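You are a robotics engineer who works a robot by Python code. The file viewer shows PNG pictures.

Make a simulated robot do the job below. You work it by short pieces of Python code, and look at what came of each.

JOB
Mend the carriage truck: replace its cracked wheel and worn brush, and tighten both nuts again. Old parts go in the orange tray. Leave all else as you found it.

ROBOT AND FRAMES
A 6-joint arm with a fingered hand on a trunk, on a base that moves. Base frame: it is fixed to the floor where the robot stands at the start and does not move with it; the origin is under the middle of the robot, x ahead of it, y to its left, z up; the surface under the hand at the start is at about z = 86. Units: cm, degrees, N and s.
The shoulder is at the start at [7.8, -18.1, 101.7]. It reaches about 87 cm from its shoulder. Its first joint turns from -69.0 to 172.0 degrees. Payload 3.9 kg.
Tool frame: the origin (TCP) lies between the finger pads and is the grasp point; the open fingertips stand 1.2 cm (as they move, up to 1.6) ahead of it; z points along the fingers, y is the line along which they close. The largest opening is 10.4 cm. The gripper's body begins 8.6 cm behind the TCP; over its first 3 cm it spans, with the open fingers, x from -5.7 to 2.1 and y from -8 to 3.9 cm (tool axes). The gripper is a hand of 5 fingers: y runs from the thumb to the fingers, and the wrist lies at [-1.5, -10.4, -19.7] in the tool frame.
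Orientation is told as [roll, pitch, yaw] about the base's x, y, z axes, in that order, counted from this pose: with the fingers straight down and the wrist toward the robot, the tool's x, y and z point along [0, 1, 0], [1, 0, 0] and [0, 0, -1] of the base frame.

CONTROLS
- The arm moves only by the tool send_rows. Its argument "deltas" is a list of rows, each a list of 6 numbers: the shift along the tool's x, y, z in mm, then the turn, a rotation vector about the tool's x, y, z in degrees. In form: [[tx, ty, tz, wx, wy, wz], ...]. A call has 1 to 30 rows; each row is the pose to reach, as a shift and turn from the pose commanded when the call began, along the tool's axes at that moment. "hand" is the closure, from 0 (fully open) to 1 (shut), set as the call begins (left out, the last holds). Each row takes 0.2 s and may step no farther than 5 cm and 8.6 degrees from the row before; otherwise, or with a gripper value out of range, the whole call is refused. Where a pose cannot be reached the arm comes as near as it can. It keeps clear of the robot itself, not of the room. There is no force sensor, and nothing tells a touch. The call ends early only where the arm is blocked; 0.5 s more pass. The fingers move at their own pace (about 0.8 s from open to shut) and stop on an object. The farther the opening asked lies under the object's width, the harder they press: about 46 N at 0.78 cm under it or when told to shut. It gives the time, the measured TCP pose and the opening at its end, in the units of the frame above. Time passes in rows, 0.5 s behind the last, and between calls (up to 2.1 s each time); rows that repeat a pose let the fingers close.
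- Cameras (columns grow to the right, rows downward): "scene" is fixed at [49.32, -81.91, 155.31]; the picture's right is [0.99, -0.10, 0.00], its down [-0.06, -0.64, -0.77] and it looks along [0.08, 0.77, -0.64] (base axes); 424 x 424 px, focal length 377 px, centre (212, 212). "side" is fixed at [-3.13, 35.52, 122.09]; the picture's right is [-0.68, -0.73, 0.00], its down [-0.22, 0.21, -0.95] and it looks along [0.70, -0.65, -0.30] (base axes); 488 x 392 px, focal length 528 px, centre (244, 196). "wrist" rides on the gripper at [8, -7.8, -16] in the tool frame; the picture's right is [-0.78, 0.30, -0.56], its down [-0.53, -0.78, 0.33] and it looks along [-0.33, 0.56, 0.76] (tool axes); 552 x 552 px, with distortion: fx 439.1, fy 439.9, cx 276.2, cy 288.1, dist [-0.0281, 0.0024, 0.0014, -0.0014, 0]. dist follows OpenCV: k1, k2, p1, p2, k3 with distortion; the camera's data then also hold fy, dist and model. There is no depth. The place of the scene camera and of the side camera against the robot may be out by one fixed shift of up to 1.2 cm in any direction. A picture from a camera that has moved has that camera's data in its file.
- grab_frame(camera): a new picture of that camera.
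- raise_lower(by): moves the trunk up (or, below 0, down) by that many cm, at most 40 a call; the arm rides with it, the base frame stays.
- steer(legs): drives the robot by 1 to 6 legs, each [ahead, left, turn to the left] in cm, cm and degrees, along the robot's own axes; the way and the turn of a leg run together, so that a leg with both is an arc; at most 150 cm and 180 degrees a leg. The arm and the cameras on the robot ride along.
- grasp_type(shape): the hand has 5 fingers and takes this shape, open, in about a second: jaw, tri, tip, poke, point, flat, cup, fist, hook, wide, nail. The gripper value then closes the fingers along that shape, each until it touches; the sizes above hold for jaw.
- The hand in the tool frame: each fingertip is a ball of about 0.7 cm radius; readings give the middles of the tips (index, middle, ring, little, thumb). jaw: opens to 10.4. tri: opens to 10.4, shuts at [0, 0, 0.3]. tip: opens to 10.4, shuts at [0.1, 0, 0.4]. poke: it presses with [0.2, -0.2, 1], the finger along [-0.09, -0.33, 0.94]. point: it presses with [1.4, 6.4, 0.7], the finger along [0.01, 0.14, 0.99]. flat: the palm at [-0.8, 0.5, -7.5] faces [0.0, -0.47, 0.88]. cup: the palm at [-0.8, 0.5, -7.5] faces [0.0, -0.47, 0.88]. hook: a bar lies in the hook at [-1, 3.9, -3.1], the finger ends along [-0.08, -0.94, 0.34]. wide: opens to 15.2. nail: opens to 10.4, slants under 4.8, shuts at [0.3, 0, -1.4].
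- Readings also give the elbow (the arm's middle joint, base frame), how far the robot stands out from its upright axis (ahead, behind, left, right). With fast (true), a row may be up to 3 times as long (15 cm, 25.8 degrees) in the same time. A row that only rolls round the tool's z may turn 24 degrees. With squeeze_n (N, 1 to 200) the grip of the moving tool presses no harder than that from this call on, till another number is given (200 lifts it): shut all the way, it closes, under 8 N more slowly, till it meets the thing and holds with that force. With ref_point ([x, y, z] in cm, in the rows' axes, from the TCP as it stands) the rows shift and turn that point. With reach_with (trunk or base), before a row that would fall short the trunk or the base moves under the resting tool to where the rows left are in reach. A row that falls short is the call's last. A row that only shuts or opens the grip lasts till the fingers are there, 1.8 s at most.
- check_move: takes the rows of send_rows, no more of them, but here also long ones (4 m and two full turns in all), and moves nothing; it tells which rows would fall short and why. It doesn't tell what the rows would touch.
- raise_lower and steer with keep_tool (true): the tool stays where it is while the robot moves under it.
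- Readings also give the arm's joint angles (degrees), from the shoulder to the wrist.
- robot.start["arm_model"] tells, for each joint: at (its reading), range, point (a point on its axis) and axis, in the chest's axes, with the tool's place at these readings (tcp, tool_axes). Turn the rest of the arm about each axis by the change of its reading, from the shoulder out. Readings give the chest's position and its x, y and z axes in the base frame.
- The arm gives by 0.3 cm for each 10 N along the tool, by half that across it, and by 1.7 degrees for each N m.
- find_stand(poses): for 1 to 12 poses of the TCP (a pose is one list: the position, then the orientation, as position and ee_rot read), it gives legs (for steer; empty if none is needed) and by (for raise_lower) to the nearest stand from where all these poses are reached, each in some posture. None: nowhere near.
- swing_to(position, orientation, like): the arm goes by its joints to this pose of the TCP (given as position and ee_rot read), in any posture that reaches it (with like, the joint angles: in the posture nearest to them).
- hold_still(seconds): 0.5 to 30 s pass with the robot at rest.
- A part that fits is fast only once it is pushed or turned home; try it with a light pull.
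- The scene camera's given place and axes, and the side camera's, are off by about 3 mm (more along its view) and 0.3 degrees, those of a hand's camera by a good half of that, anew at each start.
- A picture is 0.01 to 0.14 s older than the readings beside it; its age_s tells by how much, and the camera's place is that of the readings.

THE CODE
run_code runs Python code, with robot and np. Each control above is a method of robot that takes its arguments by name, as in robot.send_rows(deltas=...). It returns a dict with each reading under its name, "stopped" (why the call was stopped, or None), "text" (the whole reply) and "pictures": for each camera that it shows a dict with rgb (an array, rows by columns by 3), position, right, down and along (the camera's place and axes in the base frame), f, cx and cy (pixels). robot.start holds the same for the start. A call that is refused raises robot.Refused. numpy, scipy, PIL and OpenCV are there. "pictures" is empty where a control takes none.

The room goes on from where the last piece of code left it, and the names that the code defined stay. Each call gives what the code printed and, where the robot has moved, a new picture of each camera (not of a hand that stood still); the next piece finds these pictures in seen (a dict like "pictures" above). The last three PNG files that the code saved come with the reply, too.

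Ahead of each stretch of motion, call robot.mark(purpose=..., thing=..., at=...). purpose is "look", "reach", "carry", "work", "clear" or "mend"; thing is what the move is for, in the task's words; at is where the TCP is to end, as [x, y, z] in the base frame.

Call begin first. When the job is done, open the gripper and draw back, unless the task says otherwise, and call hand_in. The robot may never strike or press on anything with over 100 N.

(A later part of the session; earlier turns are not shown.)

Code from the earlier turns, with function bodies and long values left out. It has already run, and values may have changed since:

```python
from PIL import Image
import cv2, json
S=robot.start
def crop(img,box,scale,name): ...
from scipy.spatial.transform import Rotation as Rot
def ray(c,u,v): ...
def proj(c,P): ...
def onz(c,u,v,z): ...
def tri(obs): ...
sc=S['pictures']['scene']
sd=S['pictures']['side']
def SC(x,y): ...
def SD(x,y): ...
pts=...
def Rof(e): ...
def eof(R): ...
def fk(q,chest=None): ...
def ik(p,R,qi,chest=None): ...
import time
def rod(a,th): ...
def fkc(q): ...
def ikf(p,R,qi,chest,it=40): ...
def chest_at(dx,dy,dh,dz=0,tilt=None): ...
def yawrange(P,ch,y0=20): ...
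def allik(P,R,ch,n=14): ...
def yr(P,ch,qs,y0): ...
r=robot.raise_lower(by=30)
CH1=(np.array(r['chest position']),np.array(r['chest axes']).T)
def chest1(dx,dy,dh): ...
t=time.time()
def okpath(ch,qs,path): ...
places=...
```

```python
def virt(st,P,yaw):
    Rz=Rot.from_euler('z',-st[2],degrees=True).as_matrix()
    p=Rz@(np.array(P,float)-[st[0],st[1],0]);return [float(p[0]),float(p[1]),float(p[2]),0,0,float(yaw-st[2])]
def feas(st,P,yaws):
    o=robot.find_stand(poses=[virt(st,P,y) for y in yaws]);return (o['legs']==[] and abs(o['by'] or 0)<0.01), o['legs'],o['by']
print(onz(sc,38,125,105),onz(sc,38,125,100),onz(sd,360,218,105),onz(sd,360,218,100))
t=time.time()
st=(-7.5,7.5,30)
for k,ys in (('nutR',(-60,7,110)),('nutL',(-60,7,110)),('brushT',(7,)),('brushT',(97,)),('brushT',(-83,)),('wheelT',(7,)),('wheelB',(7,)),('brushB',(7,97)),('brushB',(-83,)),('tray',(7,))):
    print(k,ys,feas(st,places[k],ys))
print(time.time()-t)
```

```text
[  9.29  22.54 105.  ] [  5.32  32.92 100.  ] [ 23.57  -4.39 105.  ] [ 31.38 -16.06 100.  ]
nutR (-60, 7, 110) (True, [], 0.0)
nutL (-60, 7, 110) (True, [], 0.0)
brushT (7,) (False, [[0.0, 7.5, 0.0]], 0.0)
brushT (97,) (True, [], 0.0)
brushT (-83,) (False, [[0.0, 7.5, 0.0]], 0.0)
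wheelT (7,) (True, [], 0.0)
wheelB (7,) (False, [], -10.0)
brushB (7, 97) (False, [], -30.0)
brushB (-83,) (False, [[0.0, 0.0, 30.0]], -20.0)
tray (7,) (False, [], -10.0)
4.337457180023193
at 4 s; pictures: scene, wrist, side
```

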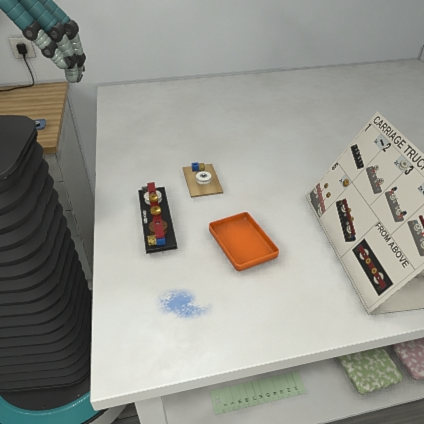

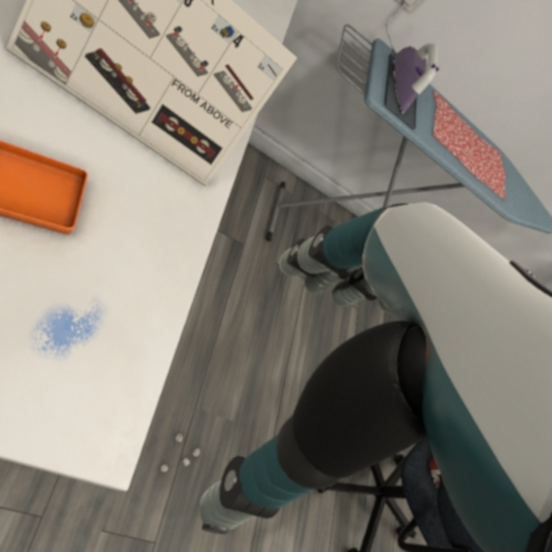

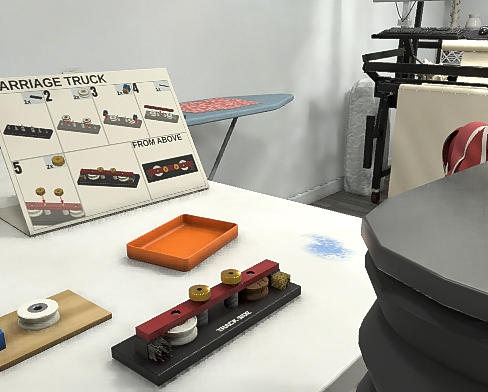

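```python
def PS(k,y,dz=0): P=places[k];return [P[0],P[1],P[2]+dz,0,0,y]
sets={
'A':[PS('nutR',-30),PS('nutR',100),PS('nutL',-30),PS('nutL',100),PS('brushT',7),PS('wheelT',7),PS('wheelB',7),PS('brushB',7),PS('brushB',97),PS('tray',7),PS('wheelT',7,6),PS('nutR',7,5)],
'B':[PS('nutR',-30),PS('nutR',100),PS('nutL',-30),PS('nutL',100),PS('brushT',7),PS('wheelT',7),PS('wheelB',7),PS('brushB',7),PS('tray',7),PS('wheelT',7,6),PS('nutR',7,5)],
'C':[PS('nutR',-30),PS('nutR',100),PS('nutL',-30),PS('nutL',100),PS('brushT',97),PS('wheelT',7),PS('wheelB',7),PS('brushB',-83),PS('tray',7),PS('wheelT',7,6),PS('nutR',7,5)],
'D':[PS('nutR',-30),PS('nutR',100),PS('nutL',-30),PS('nutL',100),PS('brushT',-83),PS('wheelT',7),PS('wheelB',7),PS('brushB',97),PS('tray',7),PS('wheelT',7,6),PS('nutR',7,5)],
'E':[PS('nutR',-30),PS('nutR',100),PS('nutL',-30),PS('nutL',100),PS('brushT',7),PS('wheelT',7),PS('tray',7),PS('wheelT',7,6),PS('nutR',7,5)],
}
for k,v in sets.items(): print(k,robot.find_stand(poses=v)['text'])
```

```text
A legs: None
by: None
B legs: [[-15.0, 7.5, 0.0], [0.0, 0.0, 30.0]]
by: -10.0
C legs: None
by: None
D legs: None
by: None
E legs: [[-7.5, -15.0, 0.0], [0.0, 0.0, 60.0]]
by: 0.0
at 4 s; pictures: scene, wrist, side
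```

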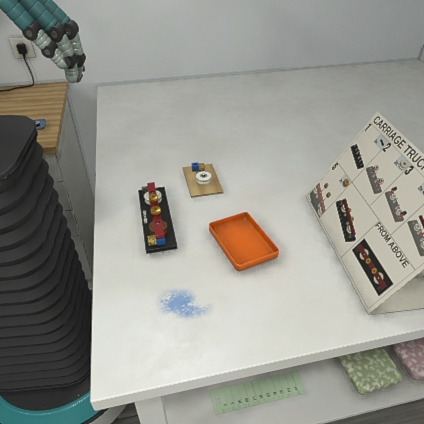

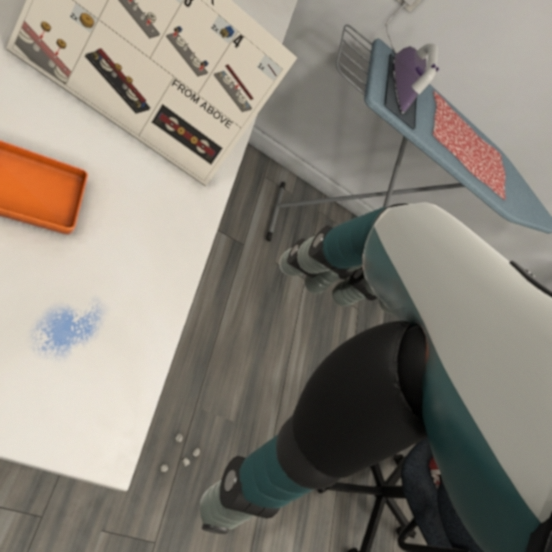

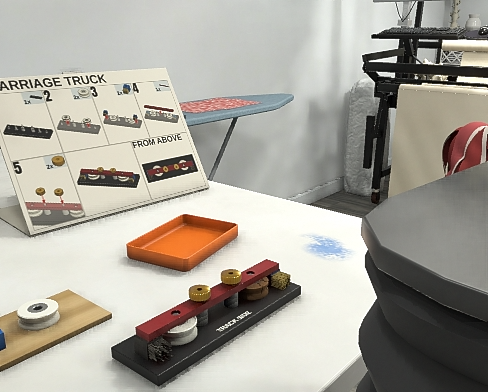

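```python
import io,contextlib
for st in ((-10,12,30),(-8,13,25),(-12,9,35),(-6,12,30),(-12,12,35)):
    print(st)
    s=''
    for k,ys in (('nutR',(-60,7,110)),('nutL',(-60,7,110)),('nutRhi',(7,)),('brushT',(7,)),('brushT',(97,)),('brushT',(-83,)),('wheelT',(7,)),('wheelB',(7,)),('brushB',(7,)),('brushB',(97,)),('brushB',(-83,)),('tray',(7,))):
        f=feas(st,places[k],ys);s+=f'  {k}{ys}:'+('ok' if f[0] else f'{f[1]},{f[2]}')+';'
    print(s)
```

```text
(-10, 12, 30)
  nutR(-60, 7, 110):ok;  nutL(-60, 7, 110):ok;  nutRhi(7,):[[0.0, -7.5, 0.0]],0.0;  brushT(7,):ok;  brushT(97,):ok;  brushT(-83,):ok;  wheelT(7,):ok;  wheelB(7,):[],-10.0;  brushB(7,):[],-10.0;  brushB(97,):[[0.0, -7.5, 0.0]],-30.0;  brushB(-83,):[[0.0, 0.0, 30.0]],-20.0;  tray(7,):[],-20.0;
(-8, 13, 25)
  nutR(-60, 7, 110):ok;  nutL(-60, 7, 110):ok;  nutRhi(7,):ok;  brushT(7,):[],-10.0;  brushT(97,):ok;  brushT(-83,):[[0.0, 7.5, 0.0]],0.0;  wheelT(7,):ok;  wheelB(7,):[],-10.0;  brushB(7,):[],-10.0;  brushB(97,):[[0.0, 0.0, 15.0]],-20.0;  brushB(-83,):[[0.0, 0.0, 30.0]],-20.0;  tray(7,):[],-20.0;
(-12, 9, 35)
  nutR(-60, 7, 110):[[0.0, -7.5, 0.0]],0.0;  nutL(-60, 7, 110):ok;  nutRhi(7,):[[-7.5, 0.0, 0.0]],0.0;  brushT(7,):ok;  brushT(97,):ok;  brushT(-83,):ok;  wheelT(7,):ok;  wheelB(7,):[],-10.0;  brushB(7,):[],-10.0;  brushB(97,):[[0.0, 0.0, 15.0]],-30.0;  brushB(-83,):[[0.0, 0.0, 30.0]],-30.0;  tray(7,):[[0.0, -7.5, 0.0]],-10.0;
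(-6, 12, 30)
  nutR(-60, 7, 110):ok;  nutL(-60, 7, 110):ok;  nutRhi(7,):[[0.0, -7.5, 0.0]],0.0;  brushT(7,):[],-10.0;  brushT(97,):ok;  brushT(-83,):[[0.0, 7.5, 0.0]],0.0;  wheelT(7,):ok;  wheelB(7,):ok;  brushB(7,):ok;  brushB(97,):[],-30.0;  brushB(-83,):[[0.0, 0.0, 30.0]],-10.0;  tray(7,):[],-10.0;
(-12, 12, 35)
  nutR(-60, 7, 110):[[0.0, -7.5, 0.0]],0.0;  nutL(-60, 7, 110):ok;  nutRhi(7,):[[-7.5, 0.0, 0.0]],0.0;  brushT(7,):ok;  brushT(97,):ok;  brushT(-83,):ok;  wheelT(7,):ok;  wheelB(7,):[],-10.0;  brushB(7,):[],-10.0;  brushB(97,):[[0.0, -7.5, 0.0]],-30.0;  brushB(-83,):[[0.0, 0.0, 30.0]],-20.0;  tray(7,):[[0.0, -7.5, 0.0]],-10.0;
at 4 s; pictures: scene, wrist, side
```

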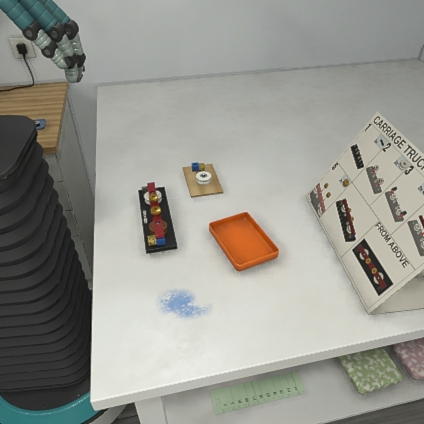

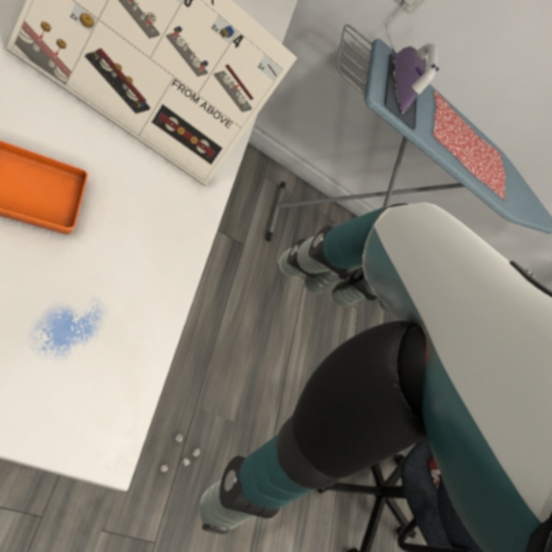

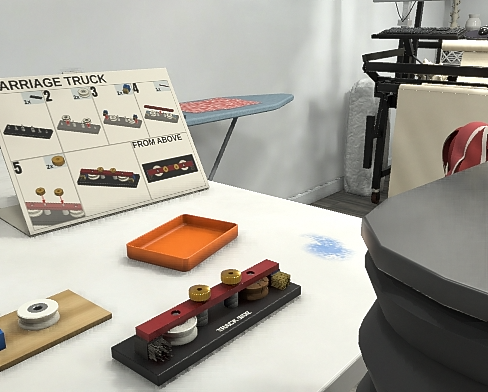

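```python
crop(seen['scene']['rgb'],(0,60,130,424),3,'a.png')
for z in (80,87,92): print(z,onz(sc,56,152,z),onz(sc,68,82,z))
for st in ((-11,10,28),(-10.5,11,27)):
    ch=chest1(*st);print(st)
    s0=ikf([42,-2,92],Rof([0,0,30]),np.array([-13,30,0,122,20,-70,15.]),ch,100)[0]
    s=''
    for k,ys in (('nutR',(-60,7,110)),('nutL',(-60,7,110)),('nutRhi',(7,)),('brushT',(7,)),('wheelT',(7,))):
        f=feas(st,places[k],ys);s+=f'  {k}{ys}:'+('ok' if f[0] else f'{f[1]},{f[2]}')+';'
    print(s)
    for k,P in places.items():
        p=okpath(ch,s0,[([42,-2,92],30),(P,7)])
        if p is None: print('  ',k,None);continue
        s=p[-1];print('  ',k,s.round(0),yr(P,ch,s,7),fk(s,ch)[2][3].round(0))
```

```text
80 [ 2.05 50.42 80.  ] [ -7.22 124.17  80.  ]
87 [ 6.45 38.12 87.  ] [ -1.96 105.01  87.  ]
92 [ 9.58 29.33 92.  ] [ 1.79 91.33 92.  ]
(-11, 10, 28)
  nutR(-60, 7, 110):[[0.0, -7.5, 0.0]],0.0;  nutL(-60, 7, 110):ok;  nutRhi(7,):ok;  brushT(7,):[],-10.0;  wheelT(7,):ok;
   nutR [ -8.  30.   0. 116.  10. -73.  34.] [-83, 127] [  5. -21. 105.]
   nutL [ -2.  15.   0. 114.  -0. -78.  26.] [-83, 127] [  4. -12. 102.]
   brushT [  3.  -3.   0. 107. -15. -75.  19.] [-93, 127] [  2.  -2. 101.]
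   wheelT [-14.  37.   0. 111.  14. -63.  38.] [-93, 137] [  5. -25. 107.]
   wheelB [ 33.   1.   0.  60. -13. -59.  24.] [-53, 77] [ 17.   3. 107.]
   brushB [ 36.  -6.   0.  56. -21. -59.  29.] [-43, 77] [ 16.   7. 109.]
   tray [ 31.  33.   0.  56.  25. -54.   4.] [-63, 37] [ 22. -14. 111.]
   nutRhi [ -6.  40.   0. 126.  18. -84.  41.] [-53, 127] [  9. -24. 108.]
   park [  7.  23.   0.  92.   8. -64.  24.] [-123, 117] [ 10. -14. 104.]
(-10.5, 11, 27)
  nutR(-60, 7, 110):[[0.0, -7.5, 0.0]],0.0;  nutL(-60, 7, 110):ok;  nutRhi(7,):ok;  brushT(7,):[],-10.0;  wheelT(7,):ok;
   nutR [ -9.  31.   0. 116.  11. -72.  34.] [-83, 127] [  5. -21. 105.]
   nutL [ -2.  15.   0. 115.   0. -78.  25.] [-83, 127] [  4. -12. 102.]
   brushT [  3.  -3.   0. 108. -15. -75.  18.] [-93, 127] [  2.  -2. 101.]
   wheelT [-15.  38.   0. 111.  15. -62.  38.] [-93, 137] [  4. -25. 108.]
   wheelB [ 32.   1.   0.  62. -13. -59.  23.] [-53, 77] [ 16.   4. 107.]
   brushB [ 35.  -6.   0.  58. -21. -59.  27.] [-43, 87] [ 16.   8. 108.]
   tray [ 31.  33.   0.  56.  26. -55.   3.] [-63, 37] [ 22. -13. 111.]
   nutRhi [ -7.  42.   0. 126.  20. -83.  42.] [-53, 57] [  9. -25. 109.]
   park [  6.  23.   0.  92.   9. -64.  23.] [-123, 117] [ 10. -14. 104.]
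at 4 s; pictures: scene, wrist, side, a.png
```

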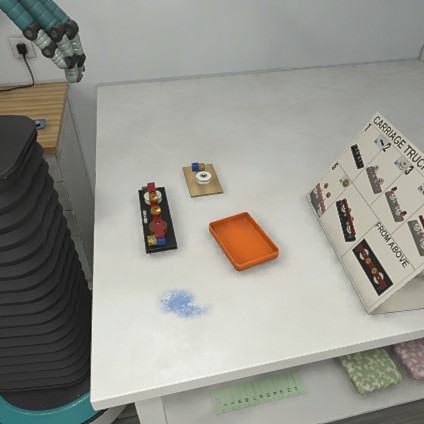

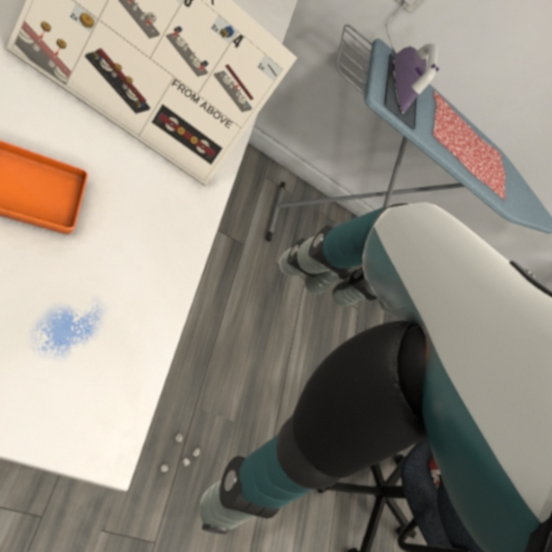

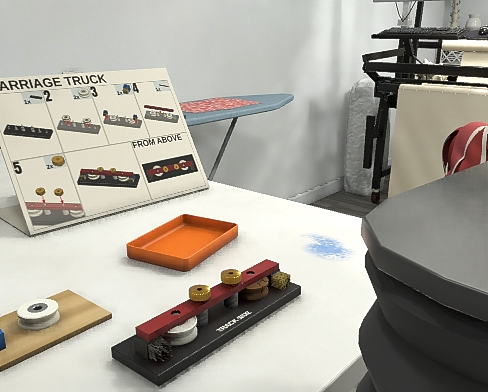

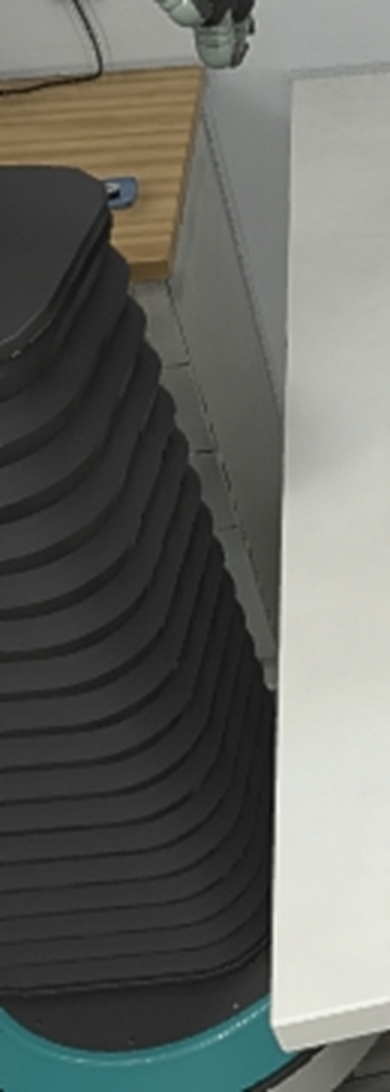

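```python
for st in ((-10,-3,45),(-11,-1,42),(-9,-7,49),(-11,-4,45),(-8,-4,45)):
    ch=chest1(*st);print(st)
    s0=ikf([42,-2,92],Rof([0,0,30]),np.array([-13,30,0,122,20,-70,15.]),ch,100)[0]
    s=''
    for k,ys in (('nutR',(-50,7,130)),('nutL',(-50,7,130)),('nutRhi',(7,)),('brushT',(7,)),('brushT',(97,)),('wheelT',(7,)),('wheelB',(7,)),('brushB',(7,)),('brushB',(97,)),('tray',(20,))):
        f=feas(st,places[k],ys);s+=f'  {k}{ys}:'+('ok' if f[0] else f'{f[1]},{f[2]}')+';'
    print(s)
    for k in ('nutR','nutL','brushT','wheelT','nutRhi'):
        P=places[k]
        p=okpath(ch,s0,[([42,-2,92],30),(P,7)])
        if p is None: print('  ',k,None);continue
        s=p[-1];print('  ',k,s.round(0),yr(P,ch,s,7),fk(s,ch)[2][3].round(0))
```

```text
(-10, -3, 45)
  nutR(-50, 7, 130):ok;  nutL(-50, 7, 130):ok;  nutRhi(7,):ok;  brushT(7,):[],-10.0;  brushT(97,):ok;  wheelT(7,):ok;  wheelB(7,):[],-10.0;  brushB(7,):[],-20.0;  brushB(97,):[[0.0, -7.5, 0.0]],-30.0;  tray(20,):[],-10.0;
   nutR [-13.  26.   0. 121.  -2. -80.  50.] [-53, 147] [ 11. -28. 104.]
   nutL [ -4.  11.   0. 116. -12. -83.  40.] [-63, 147] [  8. -19. 101.]
   brushT [  4.  -4.   0. 104. -25. -78.  36.] [-73, 147] [  6. -10. 101.]
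   wheelT [-22.  35.   0. 118.   1. -70.  59.] [-63, 157] [ 12. -34. 107.]
   nutRhi [-10.  36.   0. 132.   7. -94.  55.] [-33, 17] [ 16. -31. 107.]
(-11, -1, 42)
  nutR(-50, 7, 130):ok;  nutL(-50, 7, 130):ok;  nutRhi(7,):ok;  brushT(7,):ok;  brushT(97,):ok;  wheelT(7,):ok;  wheelB(7,):[],-20.0;  brushB(7,):[],-20.0;  brushB(97,):[[0.0, 0.0, 15.0]],-30.0;  tray(20,):[[0.0, -7.5, 0.0]],-10.0;
   nutR [-11.  27.   0. 119.   0. -79.  47.] [-63, 147] [ 10. -27. 104.]
   nutL [ -3.  12.   0. 115. -10. -82.  37.] [-63, 147] [  7. -18. 101.]
   brushT [  5.  -3.   0. 104. -23. -77.  33.] [-73, 147] [  5.  -9. 101.]
   wheelT [-20.  35.   0. 116.   4. -69.  55.] [-73, 147] [ 10. -32. 107.]
   nutRhi [ -8.  37.   0. 129.   9. -92.  52.] [-33, 27] [ 14. -29. 107.]
(-9, -7, 49)
  nutR(-50, 7, 130):ok;  nutL(-50, 7, 130):ok;  nutRhi(7,):ok;  brushT(7,):[],-10.0;  brushT(97,):ok;  wheelT(7,):ok;  wheelB(7,):[],-10.0;  brushB(7,):[],-20.0;  brushB(97,):[[0.0, -7.5, 0.0]],-30.0;  tray(20,):[],-10.0;
   nutR [-12.  21.   0. 121.  -7. -83.  50.] [-53, 157] [ 12. -29. 103.]
   nutL [ -3.   8.   0. 115. -17. -85.  42.] [-53, 147] [  9. -20. 101.]
   brushT [  5.  -5.   0. 102. -29. -79.  39.] [-63, 147] [  7. -12. 101.]
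   wheelT [-21.  30.   0. 119.  -3. -74.  59.] [-63, 167] [ 13. -35. 106.]
   nutRhi [ -7.  29.   0. 131.  -0. -98.  52.] [-23, 27] [ 17. -29. 104.]
(-11, -4, 45)
  nutR(-50, 7, 130):ok;  nutL(-50, 7, 130):ok;  nutRhi(7,):ok;  brushT(7,):ok;  brushT(97,):ok;  wheelT(7,):ok;  wheelB(7,):[],-20.0;  brushB(7,):[],-20.0;  brushB(97,):[[0.0, -15.0, 0.0]],-30.0;  tray(20,):[[0.0, -7.5, 0.0]],0.0;
   nutR [-10.  24.   0. 118.  -3. -81.  48.] [-63, 147] [ 10. -28. 103.]
   nutL [ -1.  11.   0. 113. -13. -83.  39.] [-63, 147] [  8. -19. 101.]
   brushT [  6.  -3.   0. 102. -25. -78.  36.] [-73, 147] [  6. -10. 101.]
   wheelT [-19.  33.   0. 116.   1. -71.  56.] [-63, 157] [ 11. -33. 106.]
   nutRhi [ -6.  33.   0. 129.   5. -95.  51.] [-33, 27] [ 15. -29. 106.]
(-8, -4, 45)
  nutR(-50, 7, 130):ok;  nutL(-50, 7, 130):ok;  nutRhi(7,):ok;  brushT(7,):[[-7.5, 0.0, 0.0]],0.0;  brushT(97,):ok;  wheelT(7,):ok;  wheelB(7,):[],-10.0;  brushB(7,):[],-20.0;  brushB(97,):[],-40.0;  tray(20,):[],-10.0;
   nutR [-13.  20.   0. 123.  -7. -82.  47.] [-53, 157] [ 10. -27. 103.]
   nutL [ -5.   6.   0. 117. -17. -83.  37.] [-63, 147] [  8. -19. 101.]
   brushT [  3.  -8.   0. 105. -29. -77.  35.] [-73, 147] [  5. -10. 101.]
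   wheelT [-22.  30.   0. 120.  -3. -72.  56.] [-63, 157] [ 11. -34. 106.]
   nutRhi [ -8.  28.   0. 133.   0. -97.  49.] [-33, 27] [ 15. -28. 104.]
at 4 s; pictures: scene, wrist, side
```

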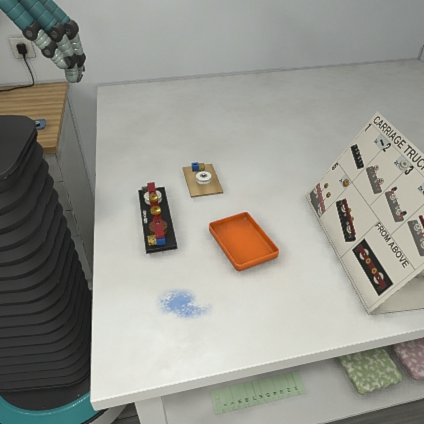

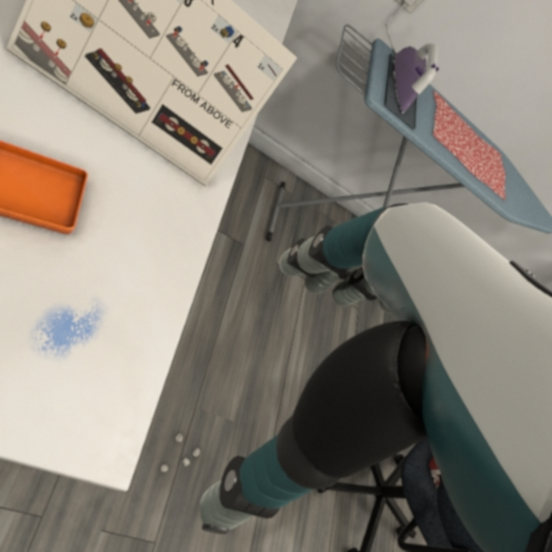

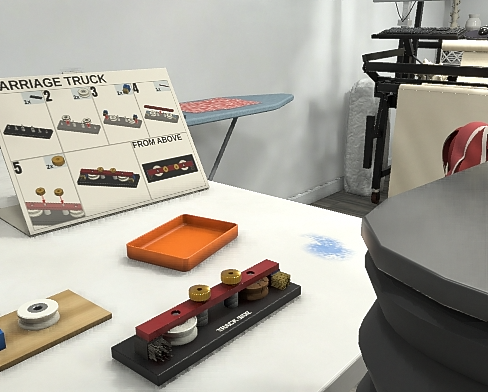

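```python
robot.mark(purpose='reach',thing='nut',at=[42.2,-4.3,100])
r=robot.steer(legs=[[-10.9,3.0,42]])
print(r['text'])
```

```text
time_s: 6.7
position: [39.3, -6.71, 140.61]
ee_rot: [0.3, 0.1, 42.5]
opening: 10.34
shape: jaw
fingertips: [[0.61, 5.8, 0.3], [-1.05, 5.9, 0.36], [-2.86, 5.97, 0.01], [-4.28, 5.72, -1.9], [-0.01, -5.93, 0.21]]
joint angles: [31.7, 125.2, 0.0, 122.8, 118.0, -67.2, 28.7]
elbow: [14.6, -38.99, 151.28]
trunk travel left (down, up): [-43.8, 1.9]
robot x, y, heading: [-11.59, -1.23, 42.2]
stands out: [41.1, 31.1, 28.8, 53.7]
chest position: [-13.22, -3.61, 133.53]
chest axes: [[0.7372, 0.6757, -0.0003], [-0.6757, 0.7372, 0.0033], [0.0025, -0.0022, 1.0]]
at 7 s; pictures: scene, wrist, side
```

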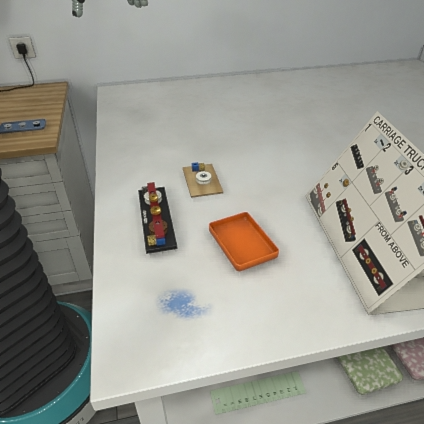

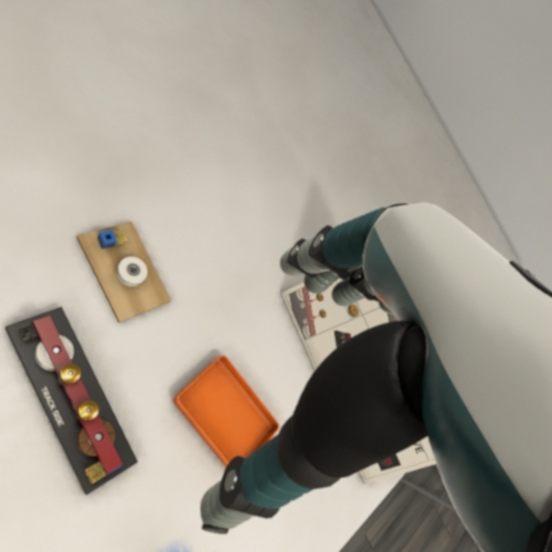

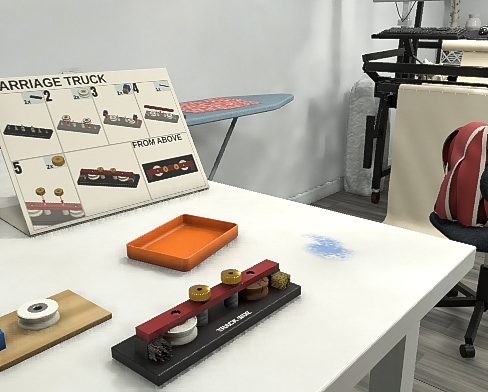

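```python
W2=seen['wrist']; CH2=(np.array(r['chest position']),np.array(r['chest axes']).T)
crop(W2['rgb'],(0,295,150,500),6,'a.png')
crop(W2['rgb'],(65,210,185,330),8,'b.png')
T={k:tri(o)[0] for k,o in pts.items()}
for k,P in T.items():
    u=proj(W2,P)[0];print(k,u,(u-[0,295])*6)
```

```text
nutL [ 63.   377.45] [378.02 494.69]
nutR [ 80.77 414.86] [484.59 719.17]
holeL [ 48.58 354.1 ] [291.5  354.59]
holeR [ 91.1  443.01] [546.59 888.07]
barL_far [ 41.44 319.25] [248.63 145.51]
barL_near [ 24.88 325.16] [149.25 180.93]
barR_near [ 99.4  480.43] [ 596.37 1112.6 ]
barR_far [114.76 471.58] [ 688.56 1059.51]
plL_near [ -3.22 330.33] [-19.32 211.98]
plL_far [ 54.71 309.78] [328.26  88.7 ]
plR_near [ 79.03 503.13] [ 474.18 1248.77]
wheelnew [129.29 271.35] [ 775.73 -141.87]
board_nearR [156.73 323.08] [940.36 168.5 ]
at 7 s; pictures: a.png, b.png
```

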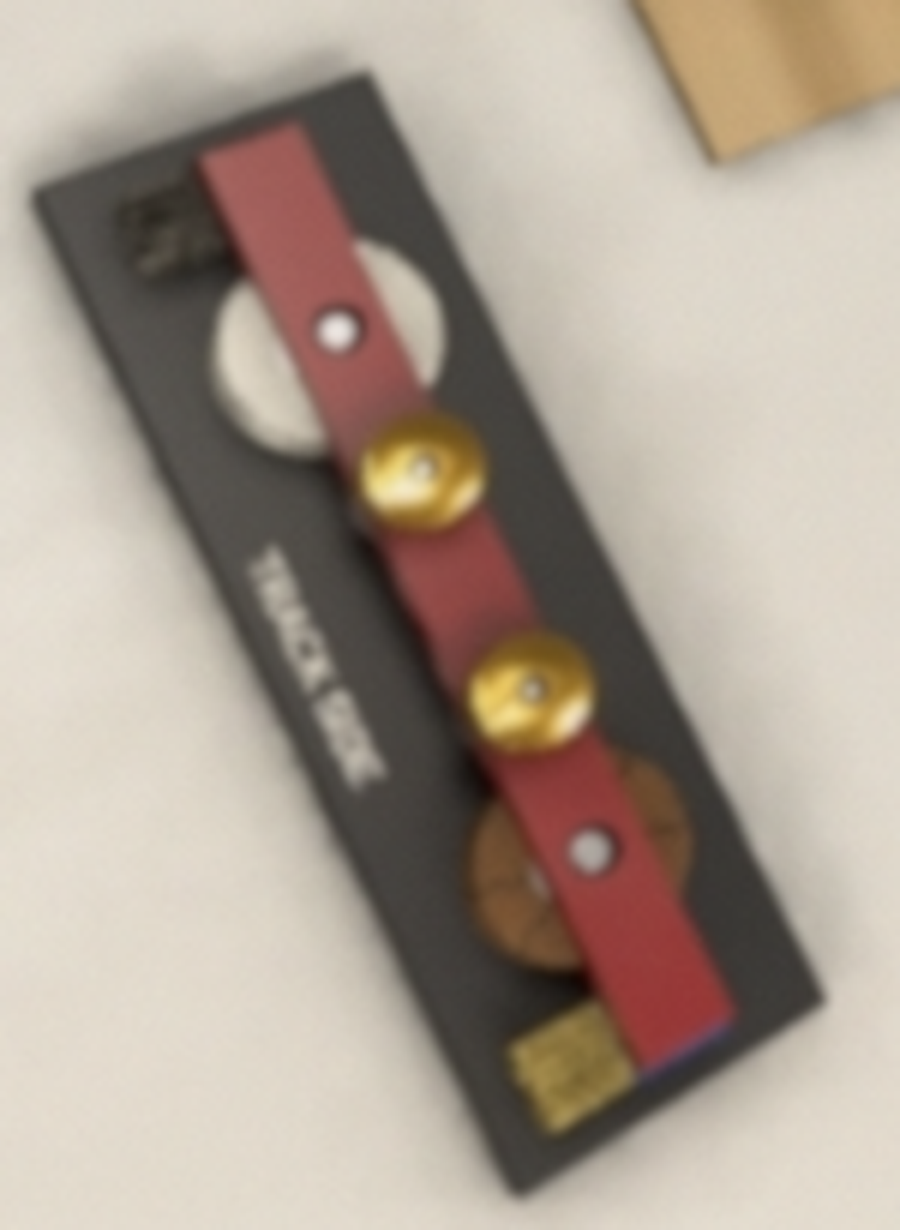

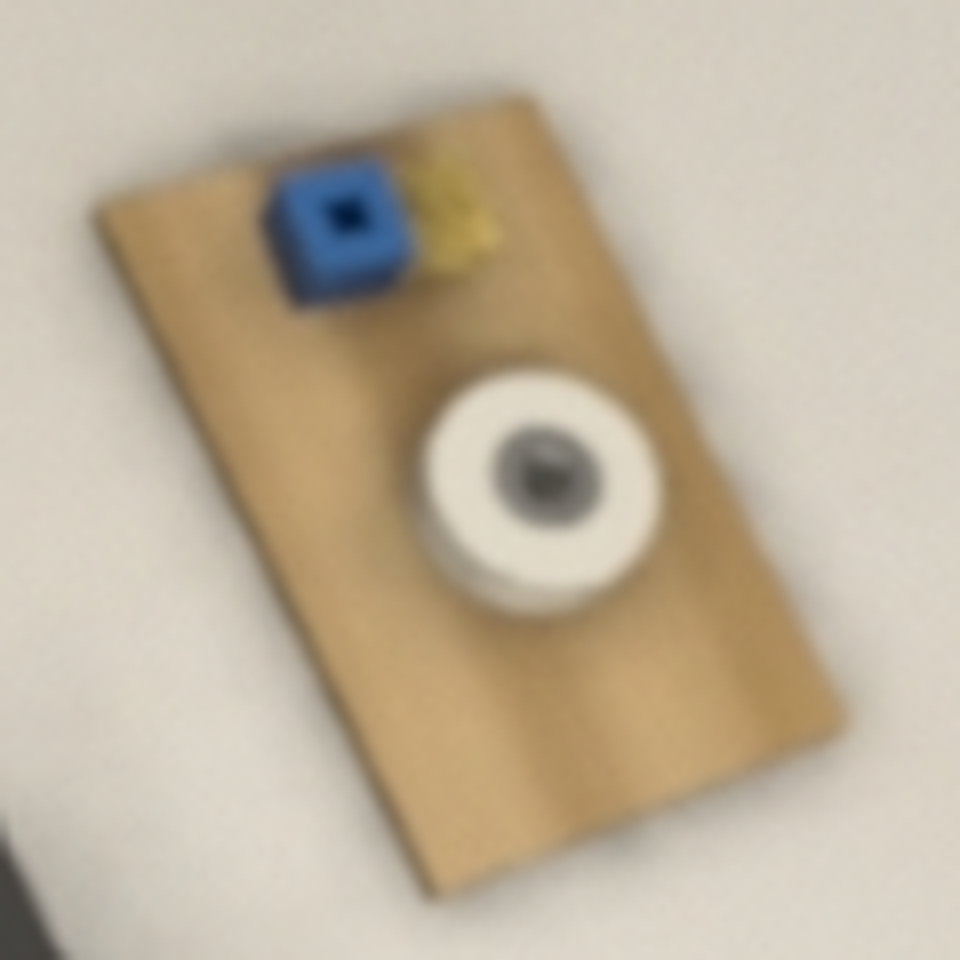

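```python
def Wc(x,y): return (W2,x/6,295+y/6)
for k,(x,y) in {'nutL':(426,468),'nutR':(534,690),'holeL':(338,330),'holeR':(592,850)}.items():
    print(k,onz(*Wc(x,y),T[k][2]-0.5),T[k])
s0=np.array([-11,27,0,119,0,-79,47.])
for z in (96,98,100):
  for yaw in (-40,-20,0):
    q,e=ikf([41.7,-3.4,z],Rof([0,0,yaw]),s0,CH2,100);print(z,yaw,q.round(0),round(e,2))
robot.mark(purpose='reach',thing='right nut',at=[41.7,-3.4,99])
r=robot.grasp_type(shape='tri');print(r['text'])
```

```text
nutL [42.82  1.43 92.2 ] [41.61  1.13 92.7 ]
nutR [43.48 -4.09 92.28] [42.22 -4.32 92.78]
holeL [42.28  5.27 90.76] [41.1   4.93 91.26]
holeR [43.91 -7.89 90.86] [42.65 -8.27 91.36]
96 -40 [   7.    9.    0.  109.  -29. -108.   71.] 0.0
96 -20 [   1.   14.    0.  117.  -19. -100.   58.] 0.0
96 0 [ -6.  24.   0. 123.  -4. -91.  50.] 0.01
98 -40 [   9.   10.    0.  111.  -29. -111.   69.] 0.0
98 -20 [   2.   15.    0.  119.  -18. -103.   57.] 0.0
98 0 [ -5.  25.   0. 125.  -2. -95.  50.] 0.0
100 -40 [  10.   10.    0.  113.  -29. -114.   66.] 0.0
100 -20 [   4.   16.    0.  121.  -18. -107.   56.] 0.0
100 0 [ -3.  27.   0. 128.  -1. -98.  50.] 0.0
time_s: 7.6
position: [39.34, -6.68, 140.61]
ee_rot: [0.3, 0.1, 42.5]
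opening: 10.16
shape: tri
fingertips: [[0.84, 5.76, 0.33], [-0.85, 5.87, 0.42], [-2.53, -0.82, -5.01], [-3.69, -0.91, -5.56], [-0.01, -5.93, 0.21]]
joint angles: [31.8, 125.2, 0.0, 122.9, 118.0, -67.2, 28.8]
elbow: [14.6, -38.99, 151.28]
trunk travel left (down, up): [-43.8, 1.9]
robot x, y, heading: [-11.59, -1.24, 42.2]
stands out: [41.1, 31.1, 28.8, 53.7]
chest position: [-13.08, -3.64, 133.58]
chest axes: [[0.7372, 0.6757, -0.0009], [-0.6757, 0.7372, 0.0036], [0.0031, -0.0021, 1.0]]
at 8 s; pictures: scene, wrist, side
```

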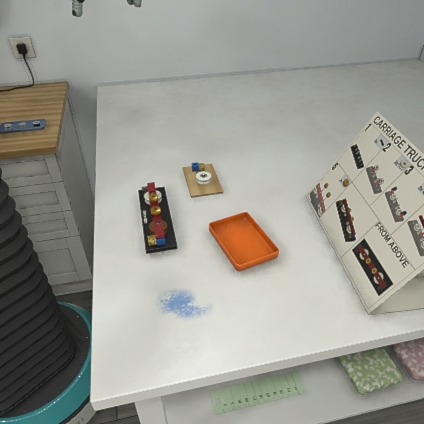

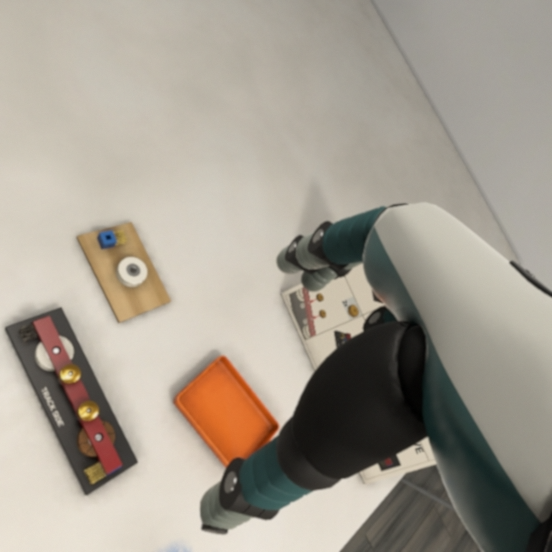

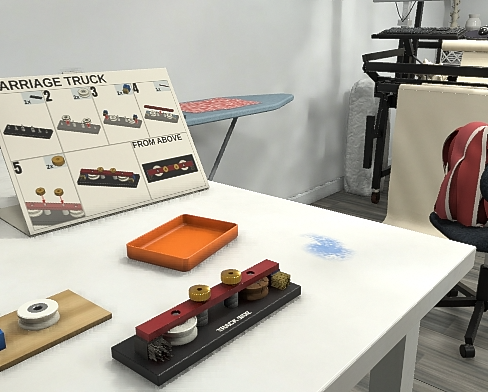

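```python
robot.mark(purpose='reach',thing='right nut',at=[43.3,-4.0,101])
q,e=ikf([43.3,-4,101],Rof([0,0,0]),s0,CH2,100);print(q,e)
r=robot.swing_to(position=[43.3,-4.0,101],orientation=[0,0,0],like=[float(x) for x in q])
print(r['text'])
```

```text
[ -2.42  32.51   0.   126.67   4.45 -98.07  53.11] 0.00012108962034299796
time_s: 11.8
position: [43.44, -4.17, 100.86]
ee_rot: [-0.2, 0.2, -0.2]
opening: 10.16
shape: tri
fingertips: [[0.84, 5.76, 0.33], [-0.85, 5.87, 0.42], [-2.48, -0.74, -5.47], [-3.72, -0.79, -6.2], [0.01, -5.97, 0.13]]
joint angles: [-2.3, 32.5, 0.0, 127.6, 4.2, -99.3, 53.2]
elbow: [15.06, -25.91, 105.4]
trunk travel left (down, up): [-43.8, 1.9]
robot x, y, heading: [-11.59, -1.23, 42.2]
stands out: [44.2, 31.1, 28.8, 45.5]
chest position: [-13.1, -3.64, 133.23]
chest axes: [[0.7372, 0.6757, -0.0018], [-0.6757, 0.7372, 0.003], [0.0034, -0.001, 1.0]]
at 12 s; pictures: scene, wrist, side
```

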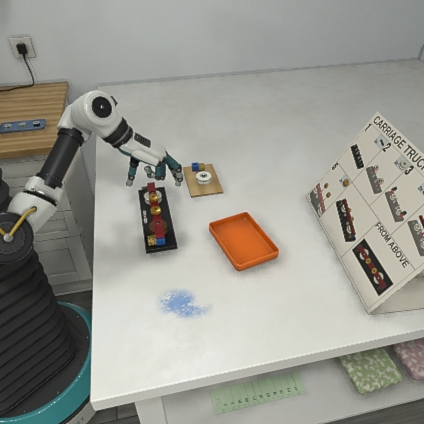

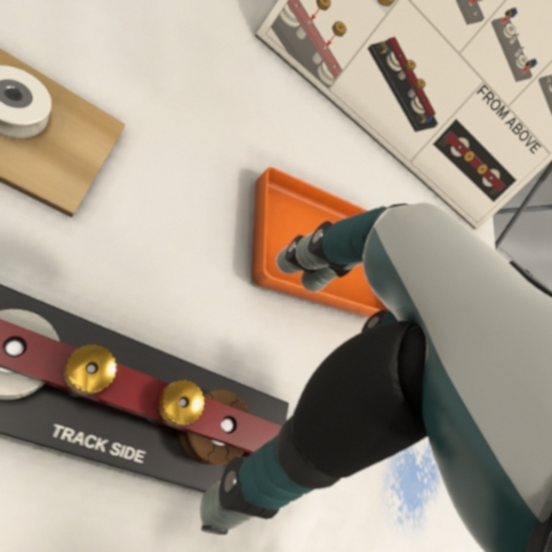

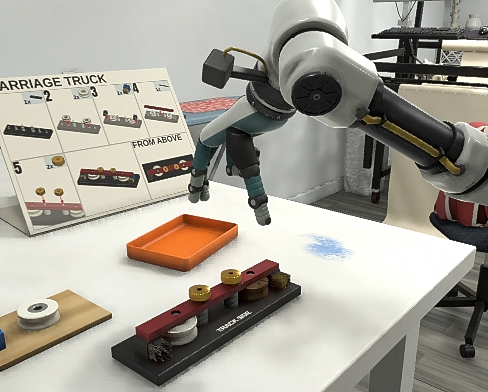

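```python
W3=seen['wrist'];r3=r;sc3=seen['scene'];sd3=seen['side']
def gridcrop(img,box,scale,name,marks=(),step=None):
    im=Image.fromarray(img).crop(box)
    a=np.array(im.resize((int(im.width*scale),int(im.height*scale)),Image.BICUBIC))
    for m in marks:
        u,v=m[0],m[1];col=m[2] if len(m)>2 else (0,255,0)
        x=int(round((u-box[0])*scale));y=int(round((v-box[1])*scale))
        cv2.drawMarker(a,(x,y),col,cv2.MARKER_CROSS,10,1)
    Image.fromarray(a).save(name);return a
def tips_base(r):
    R=Rof(r['ee_rot']);return np.array(r['position'])+np.array(r['fingertips'])@R.T
tb=tips_base(r3);print(tb)
gridcrop(W3['rgb'],(0,300,300,490),4,'a.png')
gridcrop(sd3['rgb'],(170,160,290,240),9,'b.png',proj(sd3,tb[[0,1,4]]))
gridcrop(W3['rgb'],(370,10,552,230),5,'c.png')
```

```text
[[ 49.2   -3.35 100.51]
 [ 49.31  -5.04 100.42]
 [ 42.71  -6.63 106.34]
 [ 42.66  -7.87 107.08]
 [ 37.47  -4.14 100.75]]
at 12 s; pictures: a.png, b.png, c.png
```

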